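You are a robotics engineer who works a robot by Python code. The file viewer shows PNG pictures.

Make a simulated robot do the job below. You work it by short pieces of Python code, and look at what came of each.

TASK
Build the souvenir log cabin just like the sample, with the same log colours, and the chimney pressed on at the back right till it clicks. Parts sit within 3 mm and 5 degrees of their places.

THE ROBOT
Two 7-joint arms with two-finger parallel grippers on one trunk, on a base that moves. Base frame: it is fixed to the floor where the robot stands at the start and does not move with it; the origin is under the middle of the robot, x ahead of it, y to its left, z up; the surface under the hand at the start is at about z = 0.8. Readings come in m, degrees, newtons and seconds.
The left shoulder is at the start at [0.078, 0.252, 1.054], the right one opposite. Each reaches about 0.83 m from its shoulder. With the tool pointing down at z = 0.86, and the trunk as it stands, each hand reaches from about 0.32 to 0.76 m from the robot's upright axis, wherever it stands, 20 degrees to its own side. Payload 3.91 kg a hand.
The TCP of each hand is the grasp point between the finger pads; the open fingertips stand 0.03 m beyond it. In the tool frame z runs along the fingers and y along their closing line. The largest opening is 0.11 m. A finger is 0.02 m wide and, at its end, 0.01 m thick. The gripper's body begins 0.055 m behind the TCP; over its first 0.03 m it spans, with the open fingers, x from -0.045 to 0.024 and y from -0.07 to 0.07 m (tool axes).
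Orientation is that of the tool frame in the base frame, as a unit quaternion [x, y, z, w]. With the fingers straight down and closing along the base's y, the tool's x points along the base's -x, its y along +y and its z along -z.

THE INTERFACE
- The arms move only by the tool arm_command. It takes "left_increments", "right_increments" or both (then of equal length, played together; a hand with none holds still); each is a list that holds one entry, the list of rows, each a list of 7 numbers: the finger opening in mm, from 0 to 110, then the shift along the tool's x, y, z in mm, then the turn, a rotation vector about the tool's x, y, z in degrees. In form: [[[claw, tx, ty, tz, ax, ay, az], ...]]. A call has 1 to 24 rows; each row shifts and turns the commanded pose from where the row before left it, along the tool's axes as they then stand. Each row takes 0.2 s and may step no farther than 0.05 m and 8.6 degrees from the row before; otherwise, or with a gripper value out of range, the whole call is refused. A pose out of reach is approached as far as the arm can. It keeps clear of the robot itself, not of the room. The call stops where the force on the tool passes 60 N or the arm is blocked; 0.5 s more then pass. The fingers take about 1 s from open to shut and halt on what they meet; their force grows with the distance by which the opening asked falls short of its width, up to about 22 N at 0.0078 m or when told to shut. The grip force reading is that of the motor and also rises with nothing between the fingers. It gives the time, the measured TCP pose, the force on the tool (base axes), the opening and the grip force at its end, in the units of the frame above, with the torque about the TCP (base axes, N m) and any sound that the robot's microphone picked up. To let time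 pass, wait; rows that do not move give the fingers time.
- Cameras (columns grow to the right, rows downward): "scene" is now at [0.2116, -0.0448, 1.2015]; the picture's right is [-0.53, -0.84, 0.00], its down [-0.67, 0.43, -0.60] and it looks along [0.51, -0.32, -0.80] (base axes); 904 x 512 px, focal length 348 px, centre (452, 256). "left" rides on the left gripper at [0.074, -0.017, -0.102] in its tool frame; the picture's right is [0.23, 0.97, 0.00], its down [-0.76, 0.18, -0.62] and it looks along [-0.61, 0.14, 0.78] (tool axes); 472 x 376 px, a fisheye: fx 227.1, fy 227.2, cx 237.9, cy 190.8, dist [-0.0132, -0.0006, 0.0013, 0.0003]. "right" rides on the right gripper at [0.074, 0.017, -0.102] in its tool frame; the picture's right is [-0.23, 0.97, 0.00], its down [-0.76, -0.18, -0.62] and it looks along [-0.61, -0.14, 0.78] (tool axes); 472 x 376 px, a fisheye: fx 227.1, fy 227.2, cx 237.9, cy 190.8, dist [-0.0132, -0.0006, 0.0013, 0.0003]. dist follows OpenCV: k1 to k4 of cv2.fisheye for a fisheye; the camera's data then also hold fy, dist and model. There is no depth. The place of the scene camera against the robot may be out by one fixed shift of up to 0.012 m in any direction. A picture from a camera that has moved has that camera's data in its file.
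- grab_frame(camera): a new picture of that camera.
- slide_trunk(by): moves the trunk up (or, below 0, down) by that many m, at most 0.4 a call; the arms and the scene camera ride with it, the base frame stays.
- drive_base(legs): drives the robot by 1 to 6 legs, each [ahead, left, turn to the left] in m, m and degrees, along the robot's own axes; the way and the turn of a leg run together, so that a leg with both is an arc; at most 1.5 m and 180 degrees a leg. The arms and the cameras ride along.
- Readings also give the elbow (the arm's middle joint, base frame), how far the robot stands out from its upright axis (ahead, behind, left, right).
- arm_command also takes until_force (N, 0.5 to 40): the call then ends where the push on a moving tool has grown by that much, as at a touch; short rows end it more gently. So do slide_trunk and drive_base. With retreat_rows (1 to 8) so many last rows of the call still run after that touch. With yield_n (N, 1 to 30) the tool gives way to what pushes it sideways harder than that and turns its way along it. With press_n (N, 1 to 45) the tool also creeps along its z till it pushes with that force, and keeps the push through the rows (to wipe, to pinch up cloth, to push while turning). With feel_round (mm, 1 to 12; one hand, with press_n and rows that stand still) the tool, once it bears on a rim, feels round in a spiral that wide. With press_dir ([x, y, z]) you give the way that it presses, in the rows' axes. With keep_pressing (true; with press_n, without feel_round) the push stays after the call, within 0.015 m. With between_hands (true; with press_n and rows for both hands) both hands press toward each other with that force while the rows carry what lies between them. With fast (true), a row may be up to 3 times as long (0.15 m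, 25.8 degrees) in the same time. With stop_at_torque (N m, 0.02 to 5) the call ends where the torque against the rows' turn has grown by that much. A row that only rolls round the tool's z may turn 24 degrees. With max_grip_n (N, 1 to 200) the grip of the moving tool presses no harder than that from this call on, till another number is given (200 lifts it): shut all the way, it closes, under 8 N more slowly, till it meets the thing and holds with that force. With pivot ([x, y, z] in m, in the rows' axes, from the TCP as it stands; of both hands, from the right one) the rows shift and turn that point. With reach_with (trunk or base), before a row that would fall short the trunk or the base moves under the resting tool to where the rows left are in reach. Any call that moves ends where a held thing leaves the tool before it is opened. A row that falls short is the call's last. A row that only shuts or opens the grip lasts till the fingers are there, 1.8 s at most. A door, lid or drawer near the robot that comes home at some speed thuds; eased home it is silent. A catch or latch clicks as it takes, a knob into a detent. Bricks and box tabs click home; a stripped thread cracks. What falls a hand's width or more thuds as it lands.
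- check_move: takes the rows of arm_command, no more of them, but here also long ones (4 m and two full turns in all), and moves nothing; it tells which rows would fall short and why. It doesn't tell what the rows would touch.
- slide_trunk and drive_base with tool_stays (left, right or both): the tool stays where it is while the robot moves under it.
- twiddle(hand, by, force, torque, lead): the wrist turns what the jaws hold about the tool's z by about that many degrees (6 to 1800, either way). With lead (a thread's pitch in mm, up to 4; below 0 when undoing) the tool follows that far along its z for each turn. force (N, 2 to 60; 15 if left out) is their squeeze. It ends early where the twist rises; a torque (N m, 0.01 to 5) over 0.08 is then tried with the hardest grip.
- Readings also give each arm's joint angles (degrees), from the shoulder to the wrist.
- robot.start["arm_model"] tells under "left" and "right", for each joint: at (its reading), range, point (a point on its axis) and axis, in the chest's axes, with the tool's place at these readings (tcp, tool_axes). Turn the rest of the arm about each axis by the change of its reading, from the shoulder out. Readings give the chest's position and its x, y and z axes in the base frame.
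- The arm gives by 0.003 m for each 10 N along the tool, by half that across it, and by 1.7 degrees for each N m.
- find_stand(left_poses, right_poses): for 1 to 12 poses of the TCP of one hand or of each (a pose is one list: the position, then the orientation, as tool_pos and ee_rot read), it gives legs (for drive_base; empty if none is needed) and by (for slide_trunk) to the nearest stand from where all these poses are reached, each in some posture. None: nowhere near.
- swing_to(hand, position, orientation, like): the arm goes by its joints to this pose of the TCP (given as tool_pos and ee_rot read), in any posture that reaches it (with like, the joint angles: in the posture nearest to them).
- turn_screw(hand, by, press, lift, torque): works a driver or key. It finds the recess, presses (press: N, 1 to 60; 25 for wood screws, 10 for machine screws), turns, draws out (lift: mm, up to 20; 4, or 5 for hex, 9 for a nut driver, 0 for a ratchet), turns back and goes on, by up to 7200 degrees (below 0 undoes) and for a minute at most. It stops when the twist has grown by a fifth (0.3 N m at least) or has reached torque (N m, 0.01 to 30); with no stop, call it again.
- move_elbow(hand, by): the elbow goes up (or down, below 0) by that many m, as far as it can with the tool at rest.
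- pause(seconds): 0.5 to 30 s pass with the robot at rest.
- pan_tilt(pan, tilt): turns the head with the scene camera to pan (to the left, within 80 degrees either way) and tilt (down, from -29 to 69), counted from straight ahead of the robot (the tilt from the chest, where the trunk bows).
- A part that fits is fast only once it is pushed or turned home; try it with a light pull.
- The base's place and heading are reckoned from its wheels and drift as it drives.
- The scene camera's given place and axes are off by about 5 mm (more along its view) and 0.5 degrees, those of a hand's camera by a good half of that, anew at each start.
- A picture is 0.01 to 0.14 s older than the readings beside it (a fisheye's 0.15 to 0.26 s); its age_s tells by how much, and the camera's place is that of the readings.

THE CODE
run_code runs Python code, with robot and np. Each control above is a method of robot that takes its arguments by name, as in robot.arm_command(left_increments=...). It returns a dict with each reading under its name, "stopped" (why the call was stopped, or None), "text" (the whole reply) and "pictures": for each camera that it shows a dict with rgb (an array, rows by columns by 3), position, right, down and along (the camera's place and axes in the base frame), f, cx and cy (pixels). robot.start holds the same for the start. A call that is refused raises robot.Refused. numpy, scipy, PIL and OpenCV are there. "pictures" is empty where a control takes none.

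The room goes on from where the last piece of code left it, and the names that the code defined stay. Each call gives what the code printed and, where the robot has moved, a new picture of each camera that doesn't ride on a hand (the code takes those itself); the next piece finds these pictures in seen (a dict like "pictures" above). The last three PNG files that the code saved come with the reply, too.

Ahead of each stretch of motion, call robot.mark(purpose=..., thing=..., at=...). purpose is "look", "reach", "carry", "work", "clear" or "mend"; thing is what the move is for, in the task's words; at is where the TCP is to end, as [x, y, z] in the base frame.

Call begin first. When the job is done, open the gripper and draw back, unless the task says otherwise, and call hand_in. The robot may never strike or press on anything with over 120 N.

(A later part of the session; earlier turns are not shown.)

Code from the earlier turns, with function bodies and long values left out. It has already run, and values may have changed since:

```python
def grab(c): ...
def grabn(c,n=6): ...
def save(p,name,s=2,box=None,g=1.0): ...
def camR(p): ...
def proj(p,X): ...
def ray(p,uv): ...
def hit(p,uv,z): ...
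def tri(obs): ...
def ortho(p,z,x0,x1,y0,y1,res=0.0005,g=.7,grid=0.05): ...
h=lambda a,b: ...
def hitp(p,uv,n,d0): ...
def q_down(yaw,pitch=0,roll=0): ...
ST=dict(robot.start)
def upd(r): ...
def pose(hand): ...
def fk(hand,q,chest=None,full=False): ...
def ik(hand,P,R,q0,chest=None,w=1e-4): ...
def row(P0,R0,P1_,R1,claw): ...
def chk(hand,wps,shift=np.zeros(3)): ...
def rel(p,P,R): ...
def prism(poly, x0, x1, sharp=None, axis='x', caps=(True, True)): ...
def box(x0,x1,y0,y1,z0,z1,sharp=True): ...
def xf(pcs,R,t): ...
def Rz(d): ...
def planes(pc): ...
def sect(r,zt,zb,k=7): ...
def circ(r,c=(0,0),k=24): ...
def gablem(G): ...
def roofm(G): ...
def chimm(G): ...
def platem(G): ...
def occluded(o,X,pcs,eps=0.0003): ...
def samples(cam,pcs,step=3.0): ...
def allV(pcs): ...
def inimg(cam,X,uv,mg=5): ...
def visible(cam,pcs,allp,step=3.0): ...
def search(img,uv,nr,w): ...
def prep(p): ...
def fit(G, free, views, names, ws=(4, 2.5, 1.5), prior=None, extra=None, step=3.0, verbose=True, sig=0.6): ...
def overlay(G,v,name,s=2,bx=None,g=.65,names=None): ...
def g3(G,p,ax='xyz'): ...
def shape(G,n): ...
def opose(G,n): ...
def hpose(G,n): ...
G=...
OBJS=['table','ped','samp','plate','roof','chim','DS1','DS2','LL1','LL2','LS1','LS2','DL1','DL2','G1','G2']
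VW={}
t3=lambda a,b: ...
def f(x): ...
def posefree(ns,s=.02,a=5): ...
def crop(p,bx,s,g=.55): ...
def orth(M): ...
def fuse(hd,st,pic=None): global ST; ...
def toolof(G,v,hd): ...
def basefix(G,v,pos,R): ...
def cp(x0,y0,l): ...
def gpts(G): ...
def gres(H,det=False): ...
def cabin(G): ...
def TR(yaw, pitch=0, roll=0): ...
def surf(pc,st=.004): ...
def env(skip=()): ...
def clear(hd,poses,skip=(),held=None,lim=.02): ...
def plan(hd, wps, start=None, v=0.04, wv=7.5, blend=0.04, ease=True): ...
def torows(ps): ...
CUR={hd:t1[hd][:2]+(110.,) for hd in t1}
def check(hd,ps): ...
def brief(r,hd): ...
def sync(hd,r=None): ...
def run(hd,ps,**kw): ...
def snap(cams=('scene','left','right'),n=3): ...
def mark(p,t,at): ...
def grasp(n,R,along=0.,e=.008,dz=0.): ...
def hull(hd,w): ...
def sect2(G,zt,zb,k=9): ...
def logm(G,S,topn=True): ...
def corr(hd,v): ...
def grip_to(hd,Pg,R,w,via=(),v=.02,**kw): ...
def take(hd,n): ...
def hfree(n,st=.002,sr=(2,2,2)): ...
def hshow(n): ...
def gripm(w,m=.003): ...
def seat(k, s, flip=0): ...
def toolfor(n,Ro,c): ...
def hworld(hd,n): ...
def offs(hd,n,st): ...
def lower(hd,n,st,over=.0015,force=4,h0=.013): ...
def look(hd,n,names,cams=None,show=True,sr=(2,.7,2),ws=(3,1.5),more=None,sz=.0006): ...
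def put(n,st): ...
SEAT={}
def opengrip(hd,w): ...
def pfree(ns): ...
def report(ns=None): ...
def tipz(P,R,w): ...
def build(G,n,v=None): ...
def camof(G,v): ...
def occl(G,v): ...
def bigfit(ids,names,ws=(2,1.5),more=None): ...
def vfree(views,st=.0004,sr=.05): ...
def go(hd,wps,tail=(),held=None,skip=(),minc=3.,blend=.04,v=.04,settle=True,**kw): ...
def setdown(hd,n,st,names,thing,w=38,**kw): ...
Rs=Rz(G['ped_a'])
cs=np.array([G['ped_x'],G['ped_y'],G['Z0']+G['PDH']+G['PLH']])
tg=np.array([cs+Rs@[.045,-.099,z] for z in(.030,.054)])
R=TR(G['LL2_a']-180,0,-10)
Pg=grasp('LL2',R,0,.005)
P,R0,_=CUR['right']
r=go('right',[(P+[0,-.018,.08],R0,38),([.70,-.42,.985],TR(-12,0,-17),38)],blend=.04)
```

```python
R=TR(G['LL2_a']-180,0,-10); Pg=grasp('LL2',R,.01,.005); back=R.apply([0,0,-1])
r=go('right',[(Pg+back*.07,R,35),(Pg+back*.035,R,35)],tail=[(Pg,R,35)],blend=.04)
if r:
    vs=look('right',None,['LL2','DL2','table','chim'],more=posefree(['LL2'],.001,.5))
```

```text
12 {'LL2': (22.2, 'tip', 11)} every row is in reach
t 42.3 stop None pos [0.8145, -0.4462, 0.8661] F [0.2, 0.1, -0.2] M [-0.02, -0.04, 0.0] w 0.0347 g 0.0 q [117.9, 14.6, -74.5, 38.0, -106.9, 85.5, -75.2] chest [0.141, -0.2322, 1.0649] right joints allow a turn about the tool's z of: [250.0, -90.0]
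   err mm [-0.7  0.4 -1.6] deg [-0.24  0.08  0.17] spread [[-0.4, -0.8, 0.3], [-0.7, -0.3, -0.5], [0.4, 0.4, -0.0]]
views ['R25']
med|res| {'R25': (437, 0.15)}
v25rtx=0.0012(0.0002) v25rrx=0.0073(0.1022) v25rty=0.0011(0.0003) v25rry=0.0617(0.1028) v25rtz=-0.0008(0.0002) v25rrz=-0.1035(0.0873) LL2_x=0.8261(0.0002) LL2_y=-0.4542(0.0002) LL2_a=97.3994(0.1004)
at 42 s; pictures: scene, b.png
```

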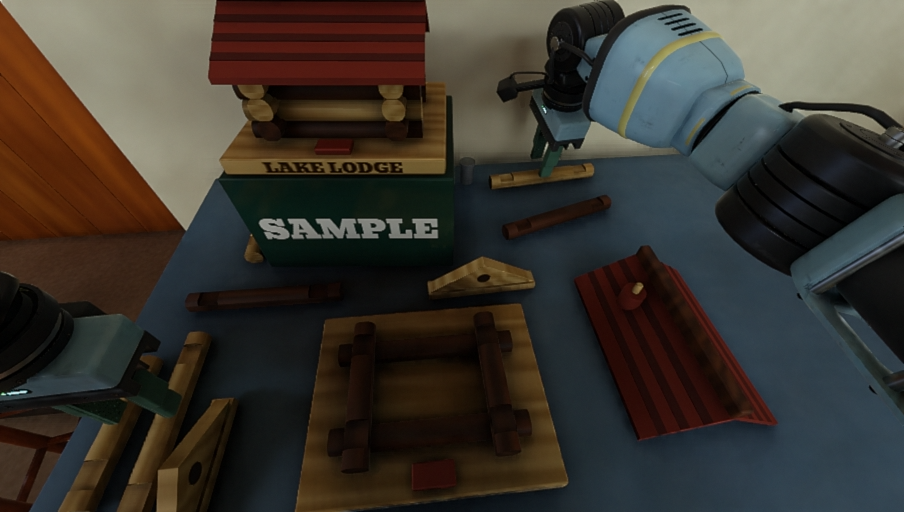

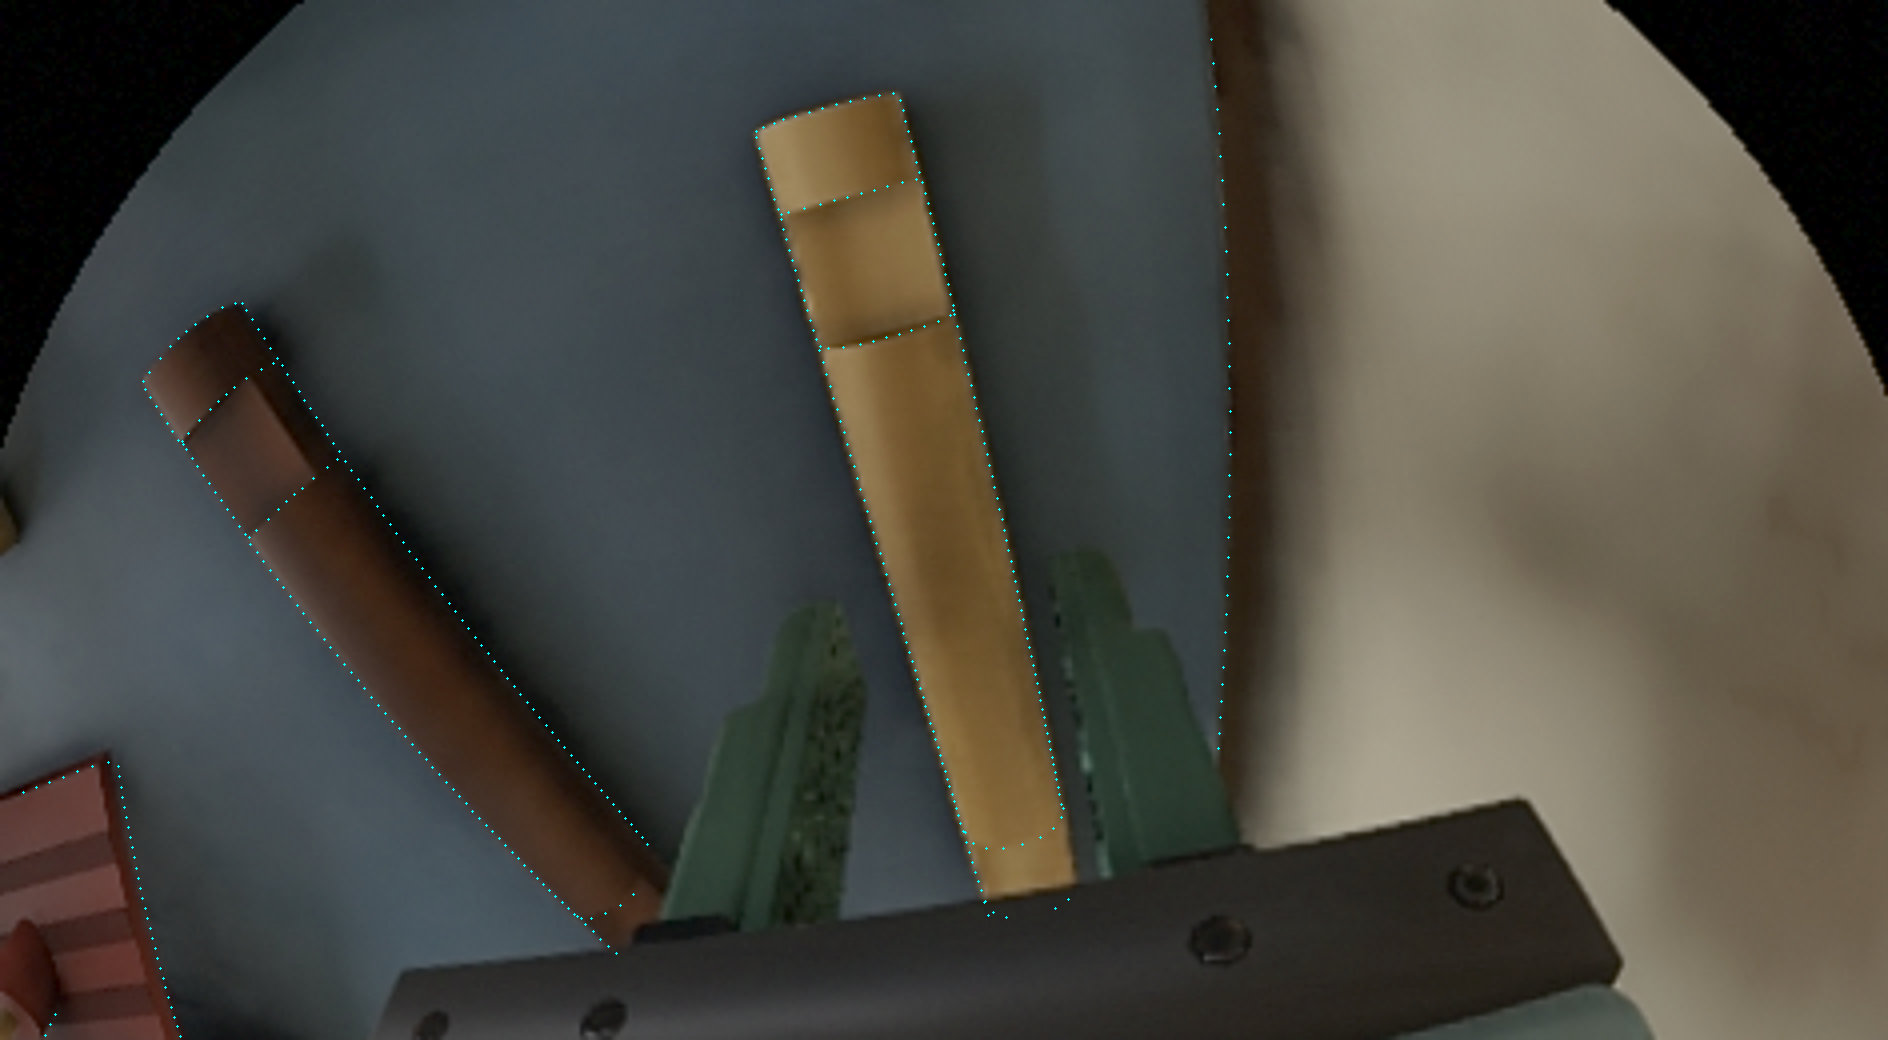

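```python
R=TR(G['LL2_a']-180,0,-10); Pg=grasp('LL2',R,.01,.0048)
r=grip_to('right',Pg,R,35,v=.015)
def picked(hd,n,names,sr=(2,.7,2)):
    vs=snap((hd,)); fr=vfree(vs,.001,.15)
    fit(G,fr,vs,names,ws=(3,1.5),step=2,verbose=False); corr(hd,vs[0]); take(hd,n); vs[0]['objs']=list(OBJS)
    fr=hfree(n,sr=sr); fr['h'+n+'_tz']=.0006; fit(G,fr,vs,['h'+n],ws=(3,1.5),step=2); hshow(n); return vs
vs=picked('right','LL2',['DL2','table','LL2'],sr=(6,.7,2))
if .021<ST['right_gripper_width']<.026 and not r['stopped']:
    st=seat(2,1,90); Pt,Rt=toolfor('LL2',*st); P,R,_=CUR['right']
    mark('carry','light long log',Pt)
    r=go('right',[(P+[-.02,0,.10],R,0),([.53,-.42,.94],R,0),(Pt+[0,0,.06],Rt,0),(Pt+[0,0,.02],Rt,0)],tail=[(Pt,Rt,0)],held='hLL2',blend=[.05,.07,.025])
    if r:
        vs=look('right','LL2',['plate','DS1p','DS2p','table'],sr=(5,1,2)); offs('right','LL2',st)
```

```text
t 44.0 stop None pos [0.8198, -0.4472, 0.8347] F [0.1, 0.1, -0.4] M [0.01, 0.01, 0.0] w 0.0234 g 22.0 q [115.6, 12.8, -75.0, 33.9, -107.3, 82.0, -77.2] chest [0.1411, -0.2323, 1.0649] right joints allow a turn about the tool's z of: [250.0, -90.0]
   err mm [-0.9 -2.3  0.5] deg [-0.2   0.07  0.11] spread [[-0.6, 0.2, 0.3], [0.3, -0.0, 0.3], [0.2, -0.1, -0.2]]
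views ['R26']
med|res| {'R26': (202, 0.12)}
hLL2_tx=-0.0000(0.0001) hLL2_ty=0.0000(0.0001) hLL2_tz=-0.0003(0.0004) hLL2_rx=2.1515(1.4101) hLL2_ry=0.0316(0.3620) hLL2_rz=-0.0135(0.0527)
in hand mm [-10.05  -0.18  26.15] axes x [ 1.     0.003 -0.003] z [-0.004  0.211 -0.977]
17 {'table': (17.1, 'held', 0), 'chim': (28.8, 'held', 0), 'roof': (26.1, 'held', 9), 'DS1p': (10.1, 'held', 16), 'DS2p': (9.9, 'held', 16), 'plate': (19.6, 'held', 16)} every row is in reach
t 47.8 stop None pos [0.4836, -0.2248, 0.8939] F [0.3, -0.7, -0.3] M [-0.04, 0.0, 0.04] w 0.0234 g 22.3 q [121.6, 13.3, -84.4, 117.2, -100.5, 97.7, 11.0] chest [0.141, -0.2321, 1.0653] right joints allow a turn about the tool's z of: [160.0, -180.0]
   err mm [-0.1 -1.1  1.4] deg [0.25 0.05 0.07] spread [[-0.5, -0.7, -0.1], [-1.2, 0.2, -0.5], [0.5, 0.2, 0.1]]
views ['R27']
med|res| {'R27': (895, 0.17)}
v27rtx=0.0006(0.0001) v27rrx=0.1654(0.0716) v27rty=0.0005(0.0001) v27rry=-0.2255(0.0685) v27rtz=0.0007(0.0001) v27rrz=-0.0569(0.0355) hLL2_tx=0.0000(0.0001) hLL2_ty=0.0000(0.0001) hLL2_tz=-0.0002(0.0005) hLL2_rx=2.3969(1.8997) hLL2_ry=0.2221(0.4123) hLL2_rz=0.0085(0.0593)
in hand mm [-10.    -0.16  26.22] axes x [ 1.     0.002 -0.   ] z [-0.001  0.215 -0.977]
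part - seat mm [ 0.67 -0.33 22.  ] deg [0.22 0.06 0.04]
at 48 s; pictures: scene, b.png
```

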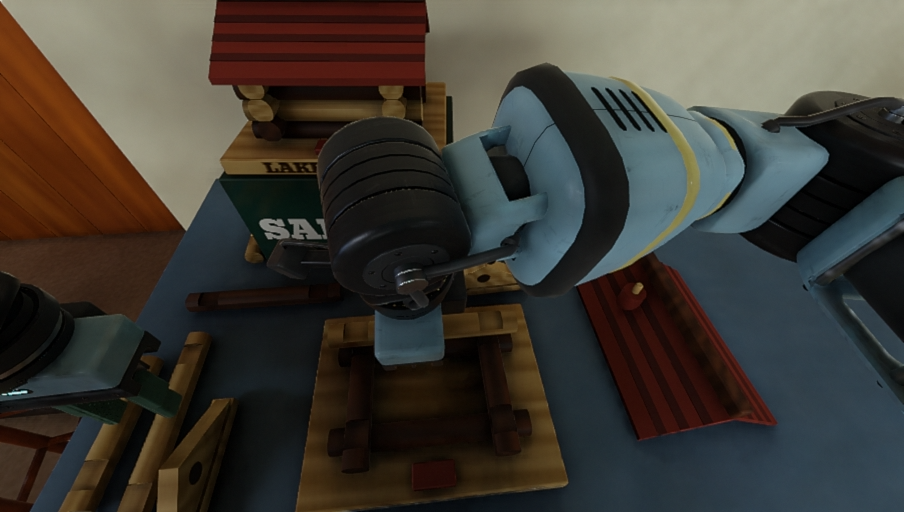

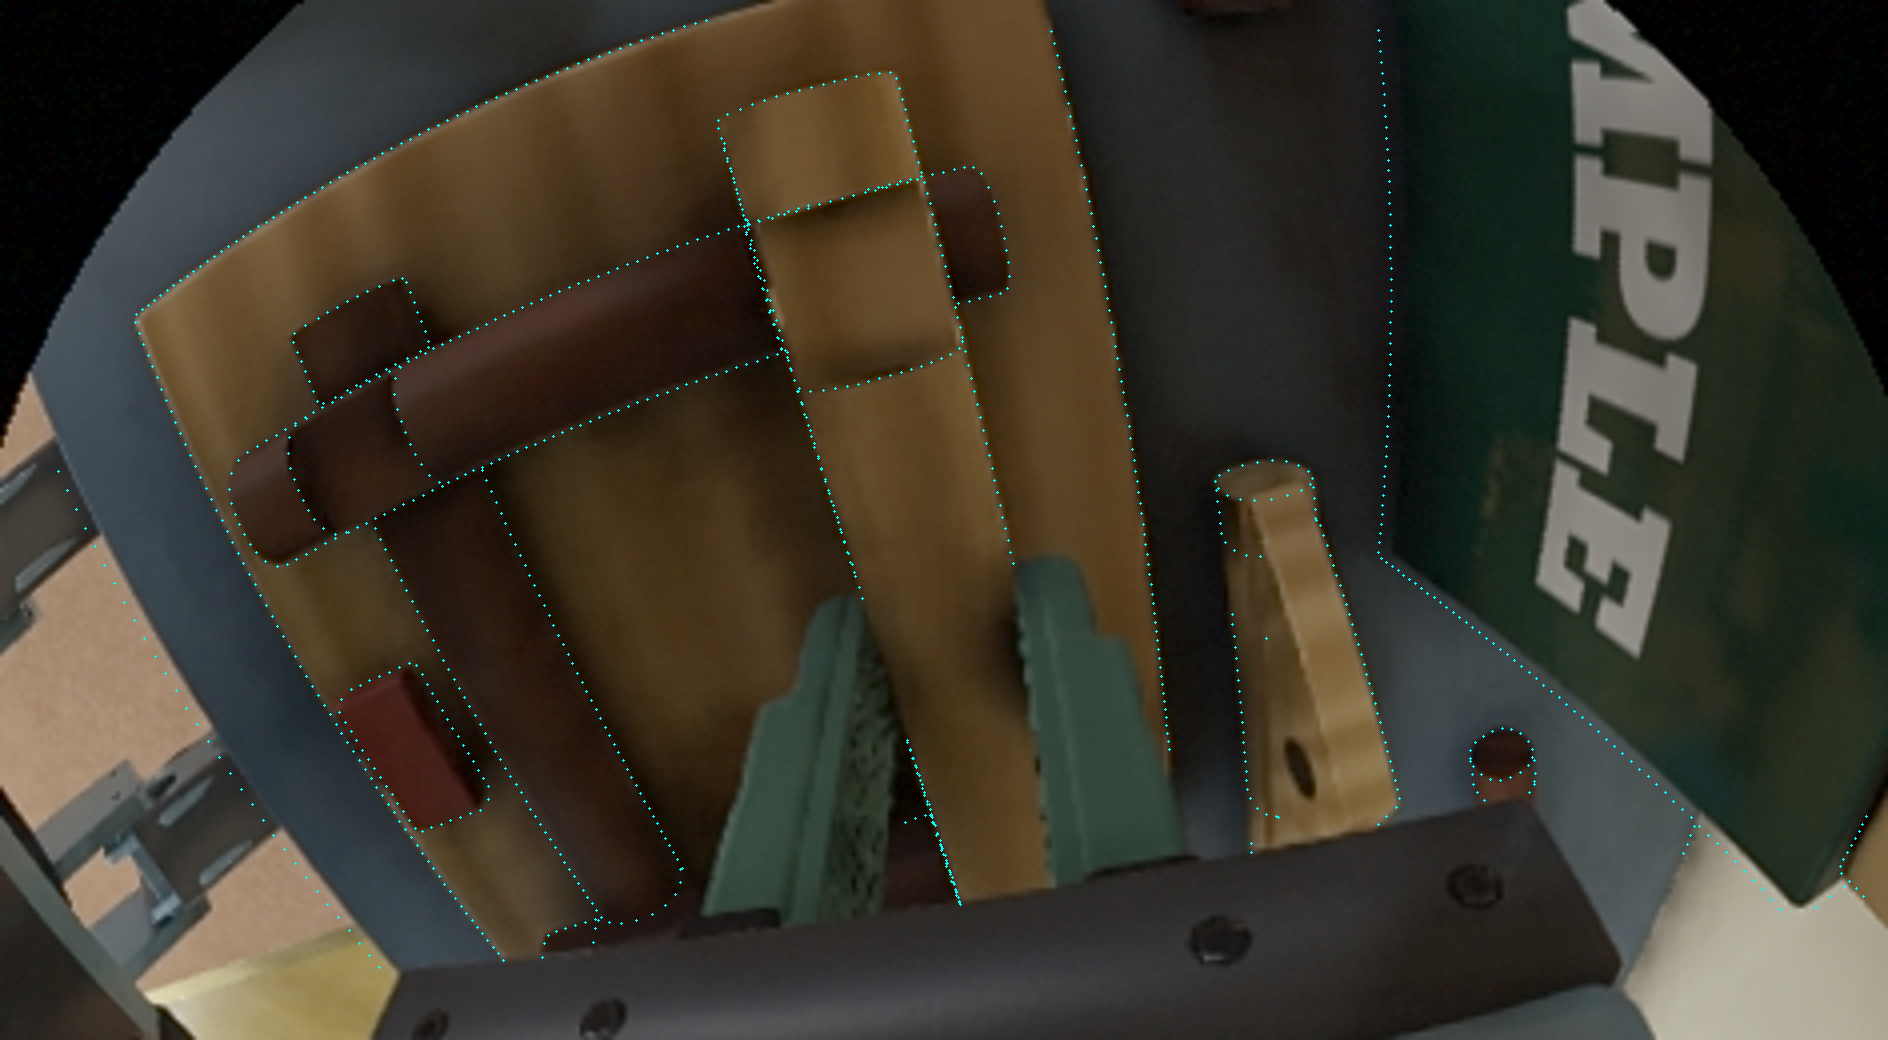

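```python
G['hLL2_ry']=0; G['hLL2_rx']=1.5
ok=setdown('right','LL2',seat(2,1,90),['plate','DS1p','DS2p'],'light long log')
def checkup(ns,box=(285,290,585,512),s=5,cams=('scene',)):
    vs=snap(cams); fit(G,{**vfree(vs,.001,.1),**pfree(ns)},vs,['plate','table']+list(SEAT),ws=(2,1.5),step=2,verbose=False); report(ns)
    overlay(G,vs[0],'a.png',s,box,names=ns); return vs
if ok:
    R=TR(G['DL2_a']-180); Pg=grasp('DL2',R,.008,.007); P,R0,_=CUR['right']
    mark('reach','dark long log',Pg)
    r=go('right',[(P+R0.apply([0,0,-.07]),R0,40),([.55,-.42,.95],R,40),(Pg+[0,0,.10],R,40),(Pg+[0,0,.04],R,40)],tail=[(Pg,R,40)],blend=[.035,.07,.035])
    checkup(['LL2p'])
```

```text
part - seat mm [ 0.67 -0.33 22.  ] deg [ 0.46 -0.83  0.04]
t 49.9 stop stopped in row 7 (right hand): the force on the tool changed by as much as was asked; the commanded pose now lies on the row's line, as far along as the tool got pos [0.483, -0.226, 0.8762] F [-0.1, 0.0, 0.2] M [0.02, 0.02, 0.01] w 0.0234 g 22.0 q [119.8, 13.2, -86.2, 117.0, -102.4, 96.7, 11.0] chest [0.1409, -0.2323, 1.0653] right joints allow a turn about the tool's z of: [160.0, -180.0] stopped in row 7 (right hand): the force on the tool changed by as much as was asked; the commanded pose now lies on the row's line, as far along as the tool got
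   err mm [-1.5 -1.1  3.9] deg [-0.05 -0.02  0.15] spread [[-0.5, -0.5, -0.4], [-0.6, -1.0, 0.8], [0.4, 0.5, 0.0]]
views ['R28']
med|res| {'R28': (847, 0.17)}
v28rtx=0.0014(0.0001) v28rrx=0.2654(0.0651) v28rty=0.0013(0.0001) v28rry=-0.1582(0.0688) v28rtz=-0.0005(0.0001) v28rrz=0.0108(0.0377) hLL2_tx=0.0000(0.0001) hLL2_ty=0.0000(0.0001) hLL2_tz=-0.0002(0.0005) hLL2_rx=1.6959(1.4104) hLL2_ry=0.1536(0.3769) hLL2_rz=0.0217(0.0603)
in hand mm [-9.99 -0.14 26.21] axes x [ 1.     0.002 -0.001] z [-0.002  0.203 -0.979]
part - seat mm [0.05 0.38 1.8 ] deg [0.06 0.01 0.18]
t 50.4 stop None pos [0.483, -0.226, 0.8761] F [-0.3, -0.2, 0.4] M [-0.01, 0.01, -0.02] w 0.0382 g 0.0 q [119.8, 13.2, -86.2, 117.0, -102.4, 96.7, 11.0] chest [0.141, -0.2323, 1.0653] right joints allow a turn about the tool's z of: [160.0, -180.0]
14 {'plate': (27.9, 'tip', 0), 'LL2p': (11.7, 'tip', 0), 'DL2': (25.9, 'tip', 13)} every row is in reach
t 53.6 stop None pos [0.7121, -0.4512, 0.8722] F [0.7, 0.2, -0.1] M [-0.01, 0.0, -0.01] w 0.0382 g 0.0 q [119.4, 30.5, -82.8, 71.1, -94.5, 94.7, -67.6] chest [0.1416, -0.2323, 1.0667] right joints allow a turn about the tool's z of: [240.0, -100.0]
   err mm [-2.2 -3.8  0.9] deg [-0.28  0.25 -0.42] spread [[0.7, -0.4, 0.6], [-0.1, 0.5, -0.8], [-0.3, 0.1, -0.1]]
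views ['S29']
LL2p off mm [-0.   0.3  1.4] deg [0.2 0.  0.3]
at 54 s; pictures: scene, a.png
```

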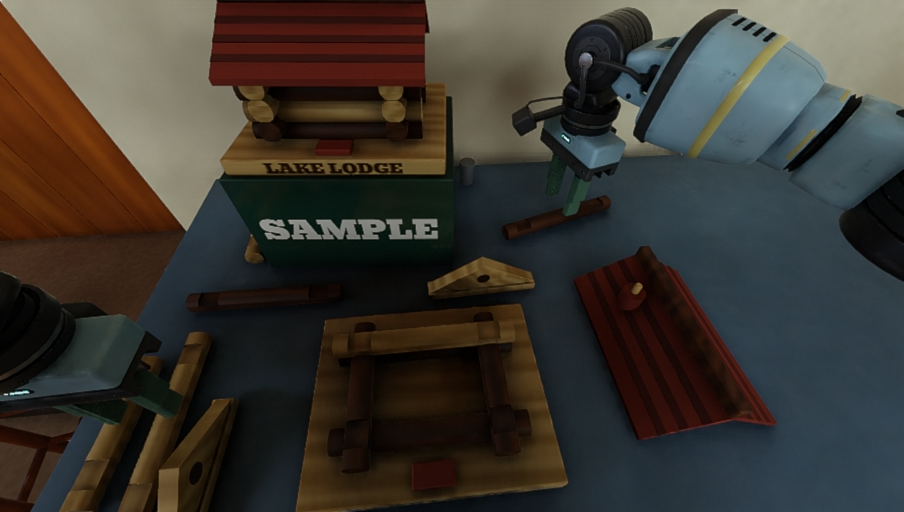

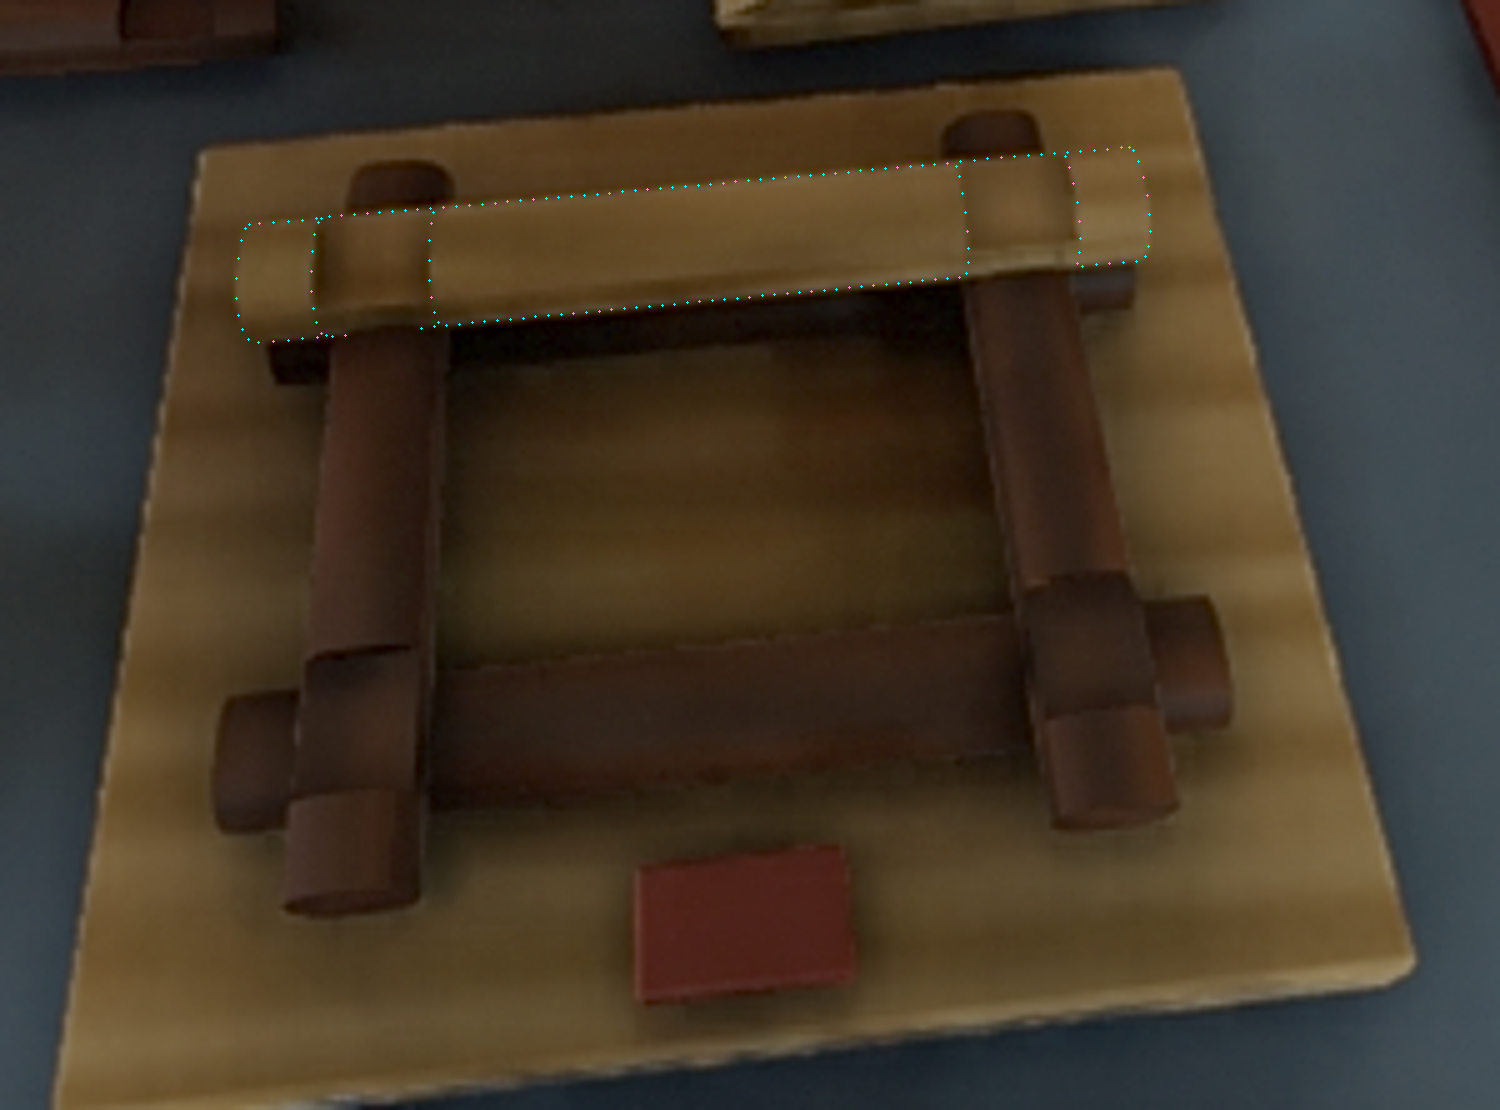

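```python
_seat=seat
def seat(k,s,flip=0): R,c=_seat(k,s,flip); return R,c+[0,0,.0008]
for n in SEAT: SEAT[n]=(SEAT[n][0],SEAT[n][1]+[0,0,.0008])
sync('left'); vs=look('left',None,['plate','LL1','LS2','G1','table'],show=False)
R=TR(G['LL1_a']); Pg=grasp('LL1',R,-.002,.007)
ck=check('left',plan('left',[(Pg,R,40)])); print(ck,clear('left',[(Pg,R,40)]))
if ck.startswith('every'):
    mark('reach','light long log',Pg)
    r=grip_to('left',Pg,R,40); vs=picked('left','LL1',['plate','LS2','G1','table','LL1'])
    if .021<ST['left_gripper_width']<.026 and not r['stopped']:
        st=seat(2,-1,-90); Pt,Rt=toolfor('LL1',*st); P,R,_=CUR['left']
        mark('carry','light long log',Pt)
        r=go('left',[(P+[.005,0,.10],R,0),(Pt+[0,0,.075],Rt,0),(Pt+[0,0,.02],Rt,0)],tail=[(Pt,Rt,0)],held='hLL1',blend=[.035,.03])
        if r:
            vs=look('left','LL1',['plate','DS1p','DS2p','LL2p']); offs('left','LL1',st)
```

```text
views ['L30']
med|res| {'L30': (753, 0.21)}
v30ltx=0.0003(0.0001) v30lrx=0.2591(0.0591) v30lty=-0.0001(0.0001) v30lry=0.0526(0.0867) v30ltz=-0.0001(0.0001) v30lrz=0.1227(0.0292)
every row is in reach {'table': (4.9, 'tip', 0), 'LL1': (7.9, 'tip', 0), 'LS2': (7.6, 'tip', 0), 'G1': (9.7, 'fing', 0)}
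t 55.4 stop None pos [0.4354, 0.0393, 0.8336] F [-0.9, -0.6, -0.4] M [-0.04, 0.02, 0.0] w 0.0232 g 21.6 q [117.6, 68.9, -91.9, 139.4, 83.8, -86.8, 73.3] chest [0.1415, -0.2322, 1.0667] left joints allow a turn about the tool's z of: [240.0, -100.0]
   err mm [ 1.3 -0.4  0.1] deg [-0.33 -0.04 -0.21] spread [[0.0, 0.3, 0.9], [0.8, -0.1, 1.4], [-0.2, -0.1, -0.7]]
views ['L31']
med|res| {'L31': (209, 0.13)}
hLL1_tx=-0.0001(0.0001) hLL1_ty=-0.0002(0.0001) hLL1_tz=-0.0002(0.0004) hLL1_rx=-0.6553(1.3598) hLL1_ry=0.0513(0.3460) hLL1_rz=-0.0331(0.0836)
in hand mm [-1.82 -0.39 23.61] axes x [-1.     0.004 -0.001] z [ 0.001  0.007 -1.   ]
18 {'table': (17.1, 'held', 0), 'LS2': (18.8, 'tip', 0), 'G1': (18.6, 'fing', 0), 'DS1p': (10.5, 'held', 17), 'DS2p': (10.5, 'held', 17), 'plate': (20.4, 'held', 17)} every row is in reach
t 59.5 stop None pos [0.4022, -0.2347, 0.891] F [0.3, -0.3, 0.9] M [0.0, 0.02, -0.02] w 0.0229 g 22.0 q [125.4, 12.1, -86.4, 124.3, 93.9, -92.1, 23.5] chest [0.1416, -0.2318, 1.0623] left joints allow a turn about the tool's z of: [190.0, -150.0]
   err mm [ 1.5 -0.8 -1.1] deg [-0.25 -0.04  0.08] spread [[-0.1, 0.9, 0.2], [0.0, 0.5, 0.3], [0.0, -0.5, -0.2]]
views ['L32']
med|res| {'L32': (977, 0.16)}
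v32ltx=0.0010(0.0001) v32lrx=0.2494(0.0565) v32lty=0.0019(0.0001) v32lry=-0.0906(0.0600) v32ltz=-0.0005(0.0001) v32lrz=0.4817(0.0344) hLL1_tx=-0.0001(0.0001) hLL1_ty=0.0003(0.0001) hLL1_tz=-0.0002(0.0004) hLL1_rx=-1.4065(1.5382) hLL1_ry=-0.2739(0.4148) hLL1_rz=-0.0692(0.0980)
in hand mm [-1.88  0.09 23.62] axes x [-1.     0.004 -0.007] z [ 0.007  0.02  -1.   ]
part - seat mm [ 3.11  1.04 18.4 ] deg [-0.34  0.6   0.52]
at 60 s; pictures: scene, b.png
```

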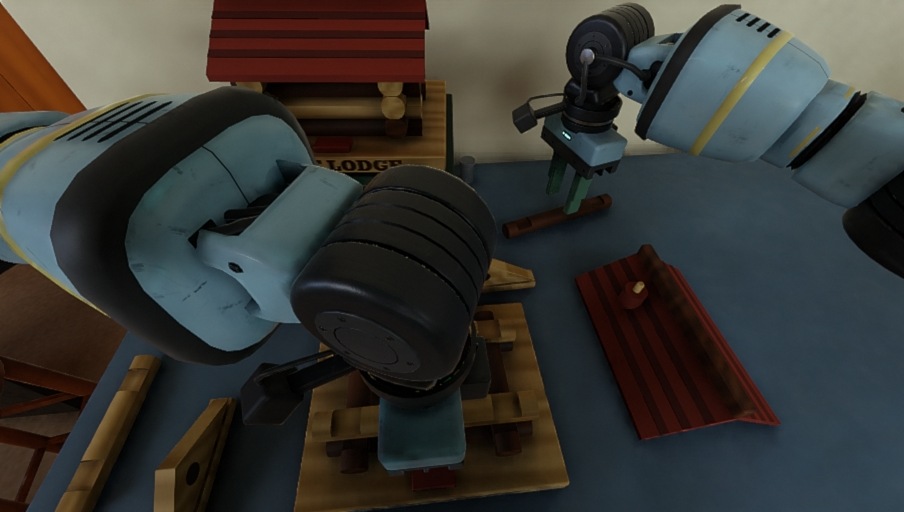

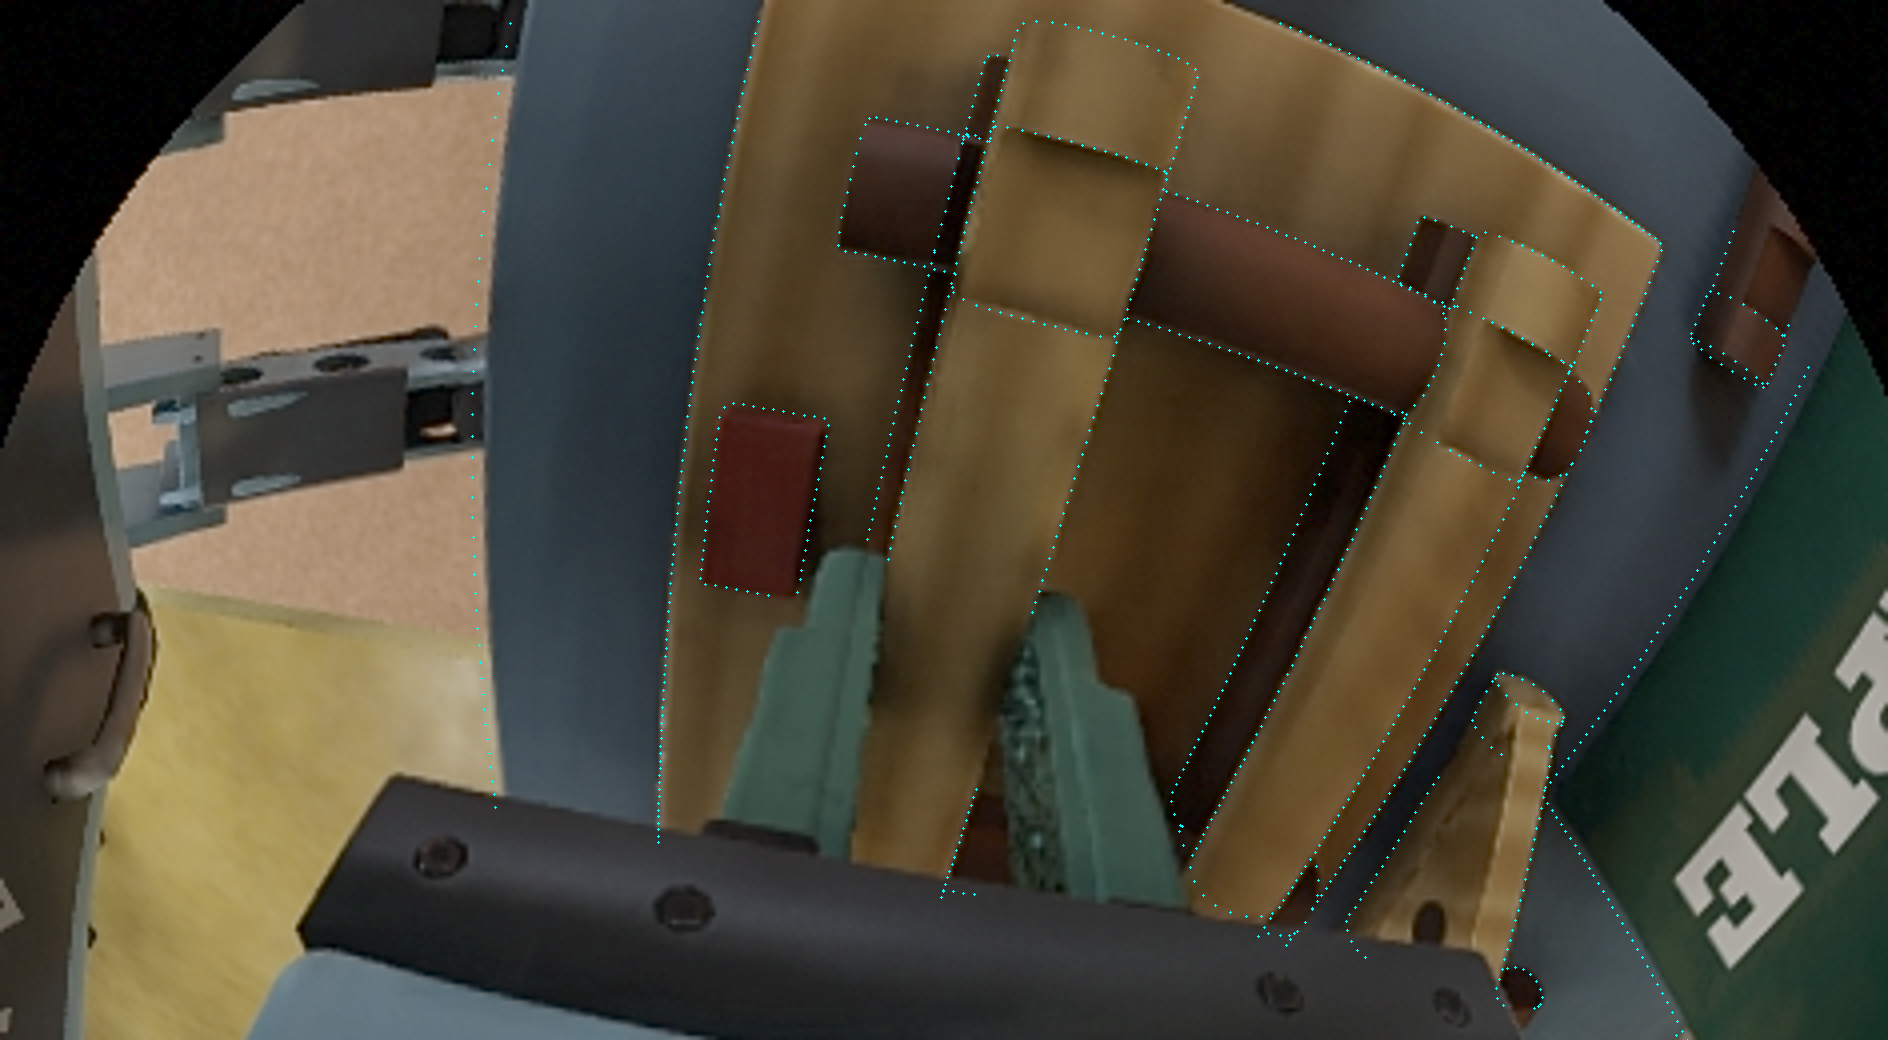

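```python
def lower(hd,n,st,over=.0015,force=4,h0=.015):
    offs(hd,n,st); Pt,Rt=toolfor(n,*st)
    ps=[CUR[hd]]+[(Pt+[0,0,z],Rt,0.) for z in [h0]+[z for z in(.011,.007,.004,.002,.0005) if z<h0]+[-over/2,-over]]
    return run(hd,ps,until_force=force)
G['hLL1_rx']=0;G['hLL1_ry']=0
ok=setdown('left','LL1',seat(2,-1,-90),['plate','DS1p','DS2p','LL2p'],'light long log')
if ok:
    R=TR(G['LS2_a']); Pg=grasp('LS2',R,0,.007); P,R0,_=CUR['left']
    mark('reach','light short log',Pg)
    r=go('left',[(P+[0,0,.07],R0,38),(Pg+[0,0,.10],R,38),(Pg+[0,0,.035],R,38)],tail=[(Pg,R,38)],blend=[.035,.035])
    if r:
        checkup(['LL1p','LL2p']); vs=look('left',None,['plate','LS2','G1','table'],more=posefree(['LS2'],.001,.5),show=False)
```

```text
part - seat mm [ 3.11  1.04 18.4 ] deg [-0.03 -0.79  0.52]
t 61.4 stop None pos [0.3992, -0.2359, 0.8741] F [-0.1, 0.0, 3.2] M [0.06, 0.04, 0.04] w 0.0229 g 21.9 q [123.4, 11.9, -88.2, 124.4, 91.8, -91.1, 23.2] chest [0.1416, -0.2317, 1.0623] left joints allow a turn about the tool's z of: [190.0, -150.0]
   err mm [-1.8 -0.6  2.5] deg [-0.16  0.09 -0.45] spread [[0.5, -0.3, 0.2], [0.6, -1.0, 1.3], [-0.4, 0.4, -0.4]]
views ['L33']
med|res| {'L33': (958, 0.26)}
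v33ltx=0.0011(0.0001) v33lrx=0.2231(0.0612) v33lty=0.0006(0.0001) v33lry=-0.3029(0.0672) v33ltz=-0.0007(0.0001) v33lrz=0.1705(0.0491) hLL1_tx=-0.0001(0.0001) hLL1_ty=0.0003(0.0001) hLL1_tz=-0.0001(0.0004) hLL1_rx=-1.1428(1.5189) hLL1_ry=-0.3235(0.3858) hLL1_rz=-0.0941(0.0933)
in hand mm [-1.83  0.12 23.74] axes x [-1.     0.003 -0.008] z [ 0.008  0.015 -1.   ]
part - seat mm [-0.64  0.09  0.15] deg [-0.28  0.93 -0.3 ]
t 62.0 stop None pos [0.3984, -0.2353, 0.8714] F [-0.2, 0.4, -0.5] M [-0.02, -0.01, 0.01] w 0.038 g 0.1 q [123.3, 11.8, -88.4, 124.4, 91.7, -91.0, 23.2] chest [0.1417, -0.2318, 1.0623] left joints allow a turn about the tool's z of: [190.0, -150.0]
17 {'plate': (26.3, 'tip', 0), 'LL1p': (8.5, 'tip', 0), 'LS2': (21.3, 'tip', 16)} every row is in reach
t 66.0 stop None pos [0.4323, 0.0886, 0.8664] F [0.0, 0.7, -0.6] M [-0.02, -0.05, 0.01] w 0.038 g 0.1 q [118.6, 78.4, -85.2, 138.5, 90.3, -91.1, 61.2] chest [0.1409, -0.2329, 1.0667] left joints allow a turn about the tool's z of: [230.0, -110.0]
   err mm [-1.1 -0.6 -0.9] deg [-0.16  0.22 -0.19] spread [[-0.2, -0.4, 1.4], [0.4, 0.2, 0.2], [0.0, 0.1, -0.7]]
views ['S34']
LL1p off mm [0.  0.5 0.2] deg [-0.  -0.  -0.5]
LL2p off mm [0.3 0.3 0.5] deg [0.1 0.  0. ]
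views ['L35']
med|res| {'L35': (519, 0.24)}
v35ltx=-0.0004(0.0002) v35lrx=0.2823(0.0870) v35lty=0.0003(0.0002) v35lry=0.1347(0.0882) v35ltz=0.0004(0.0001) v35lrz=0.2013(0.0677) LS2_x=0.4327(0.0002) LS2_y=0.0889(0.0001) LS2_a=1.6041(0.0908)
at 66 s; pictures: scene, a.png
```

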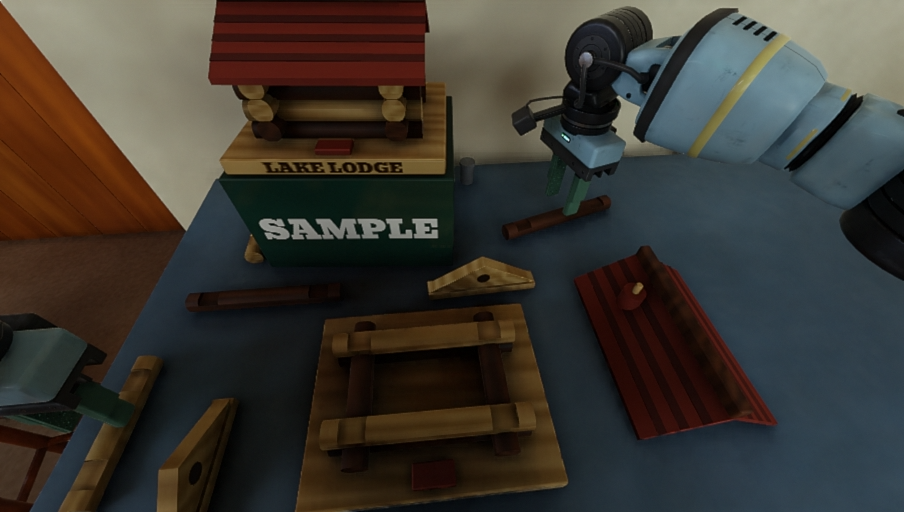

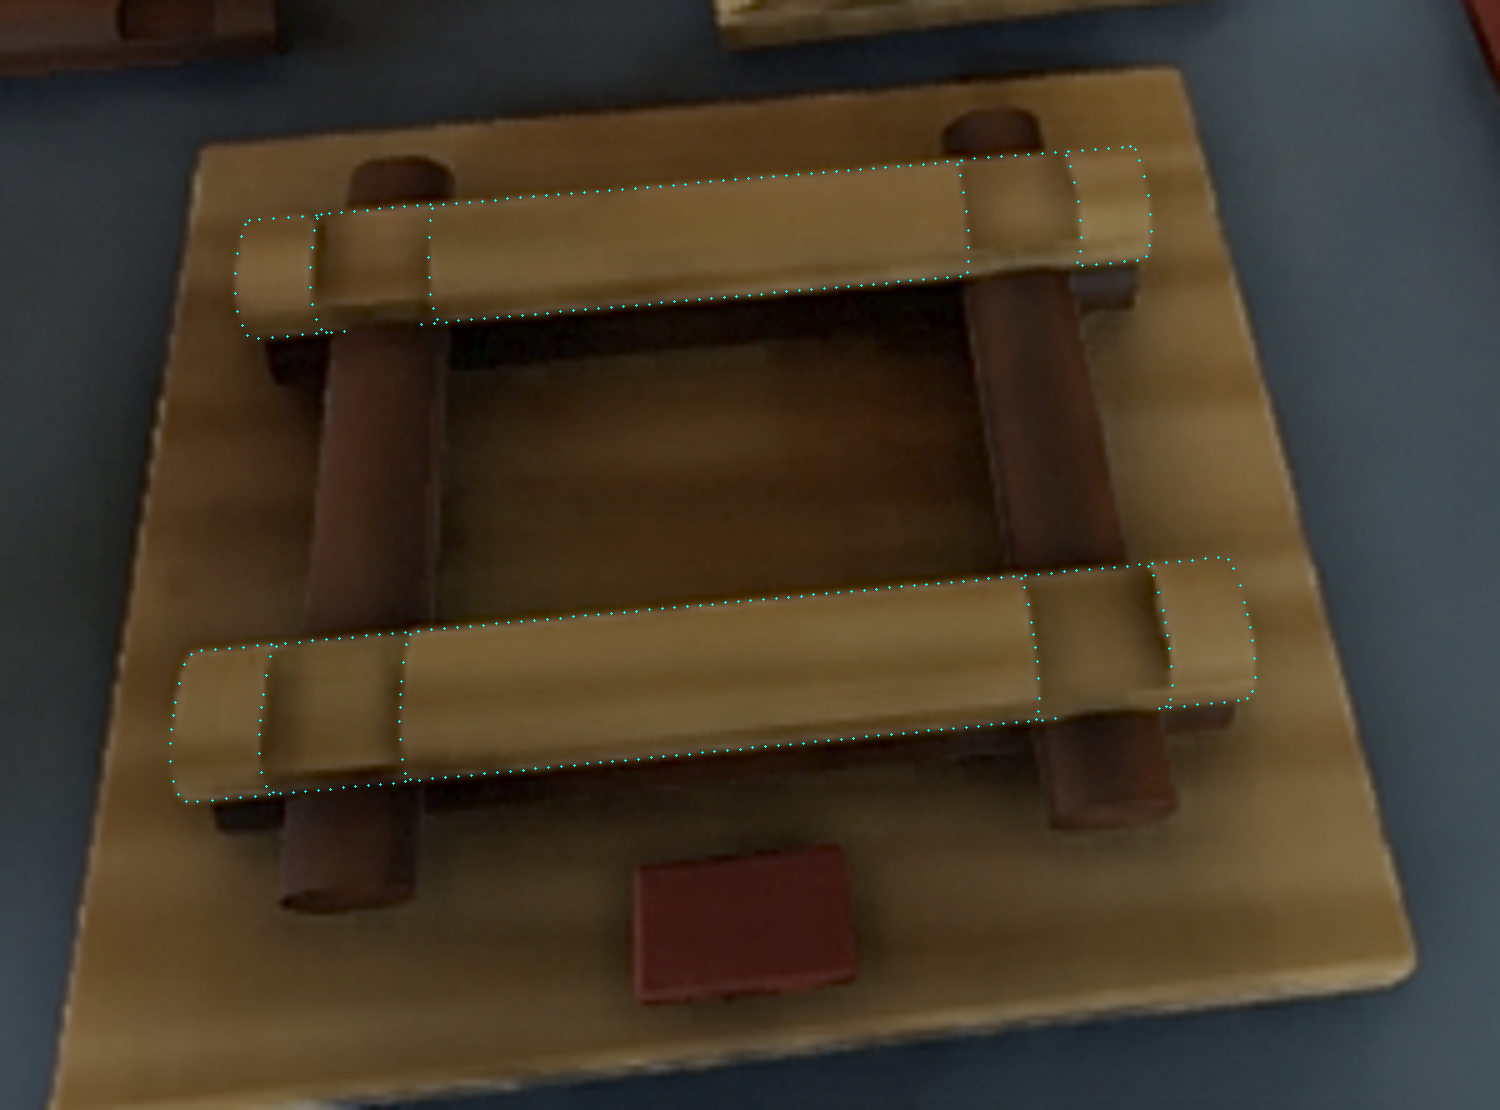

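```python
def setdown(hd,n,st,names,thing,w=38,**kw):
    r=lower(hd,n,st,**kw); vs=look(hd,n,names,show=False); offs(hd,n,st)
    R,c=hworld(hd,n); tilt=abs(R[2,0])
    if c[2]-st[1][2]<.0028 and tilt<.03:
        mark('clear',thing,CUR[hd][0]+[0,0,.06]); opengrip(hd,w); sync(hd); put(n,st); return True
    overlay(G,vs[0],'b.png',4,(0,0,472,260)); print('NOT SEATED'); return False
R=TR(G['LS2_a']); Pg=grasp('LS2',R,0,.007)
r=grip_to('left',Pg,R,38); vs=picked('left','LS2',['plate','LS2','G1','table'])
if .021<ST['left_gripper_width']<.026 and not r['stopped']:
    st=seat(3,-1); Pt,Rt=toolfor('LS2',*st); P,R,_=CUR['left']
    mark('carry','light short log',Pt)
    r=go('left',[(P+[.005,0,.105],R,0),(Pt+[0,0,.06],Rt,0),(Pt+[0,0,.02],Rt,0)],tail=[(Pt,Rt,0)],held='hLS2',blend=[.06,.03])
    if r:
        vs=look('left','LS2',['plate','DS1p','DS2p','LL2p','LL1p']); offs('left','LS2',st)
```

```text
t 67.6 stop None pos [0.4332, 0.0872, 0.8308] F [0.1, 0.0, 0.9] M [0.03, -0.01, 0.0] w 0.023 g 22.3 q [116.8, 78.1, -91.2, 138.3, 83.9, -86.0, 61.6] chest [0.1409, -0.2329, 1.0668] left joints allow a turn about the tool's z of: [230.0, -110.0]
   err mm [ 0.1 -1.4 -1.4] deg [-0.22 -0.22 -0.31] spread [[-0.5, -0.6, 1.5], [0.4, -0.3, 0.2], [0.1, 0.4, -0.7]]
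views ['L36']
med|res| {'L36': (195, 0.17)}
hLS2_tx=0.0001(0.0001) hLS2_ty=-0.0002(0.0001) hLS2_tz=-0.0005(0.0002) hLS2_rx=0.1005(1.5847) hLS2_ry=0.2747(0.2132) hLS2_rz=-0.0436(0.0902)
in hand mm [-0.37  0.59 22.17] axes x [-1.     0.003  0.007] z [-0.007 -0.005 -1.   ]
15 {'table': (17.7, 'held', 0), 'LL1p': (10.6, 'held', 14), 'LL2p': (10.6, 'held', 14), 'DS2p': (19.9, 'held', 14)} every row is in reach
t 71.1 stop None pos [0.4492, -0.3066, 0.9034] F [-0.3, -0.5, -0.9] M [0.02, -0.01, 0.01] w 0.023 g 22.3 q [129.7, 1.7, -89.7, 104.9, 96.7, -88.6, 104.4] chest [0.1409, -0.2329, 1.0669] left joints allow a turn about the tool's z of: [270.0, -70.0]
   err mm [2.3 0.1 0.7] deg [0.12 0.19 0.05] spread [[-0.4, -1.3, 0.4], [0.2, -1.2, 0.3], [0.1, 0.9, -0.2]]
views ['L37']
med|res| {'L37': (1129, 0.2)}
v37ltx=0.0001(0.0001) v37lrx=0.0180(0.0658) v37lty=-0.0008(0.0001) v37lry=-0.1039(0.0517) v37ltz=-0.0011(0.0001) v37lrz=-0.0021(0.0282) hLS2_tx=0.0001(0.0001) hLS2_ty=-0.0007(0.0001) hLS2_tz=-0.0005(0.0003) hLS2_rx=0.3142(1.6013) hLS2_ry=0.3925(0.2264) hLS2_rz=-0.0429(0.0948)
in hand mm [-0.36  0.14 22.19] axes x [-1.     0.003  0.009] z [-0.009 -0.009 -1.   ]
part - seat mm [ 2.4  -1.11 19.62] deg [0.35 0.21 0.05]
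at 71 s; pictures: scene, b.png
```

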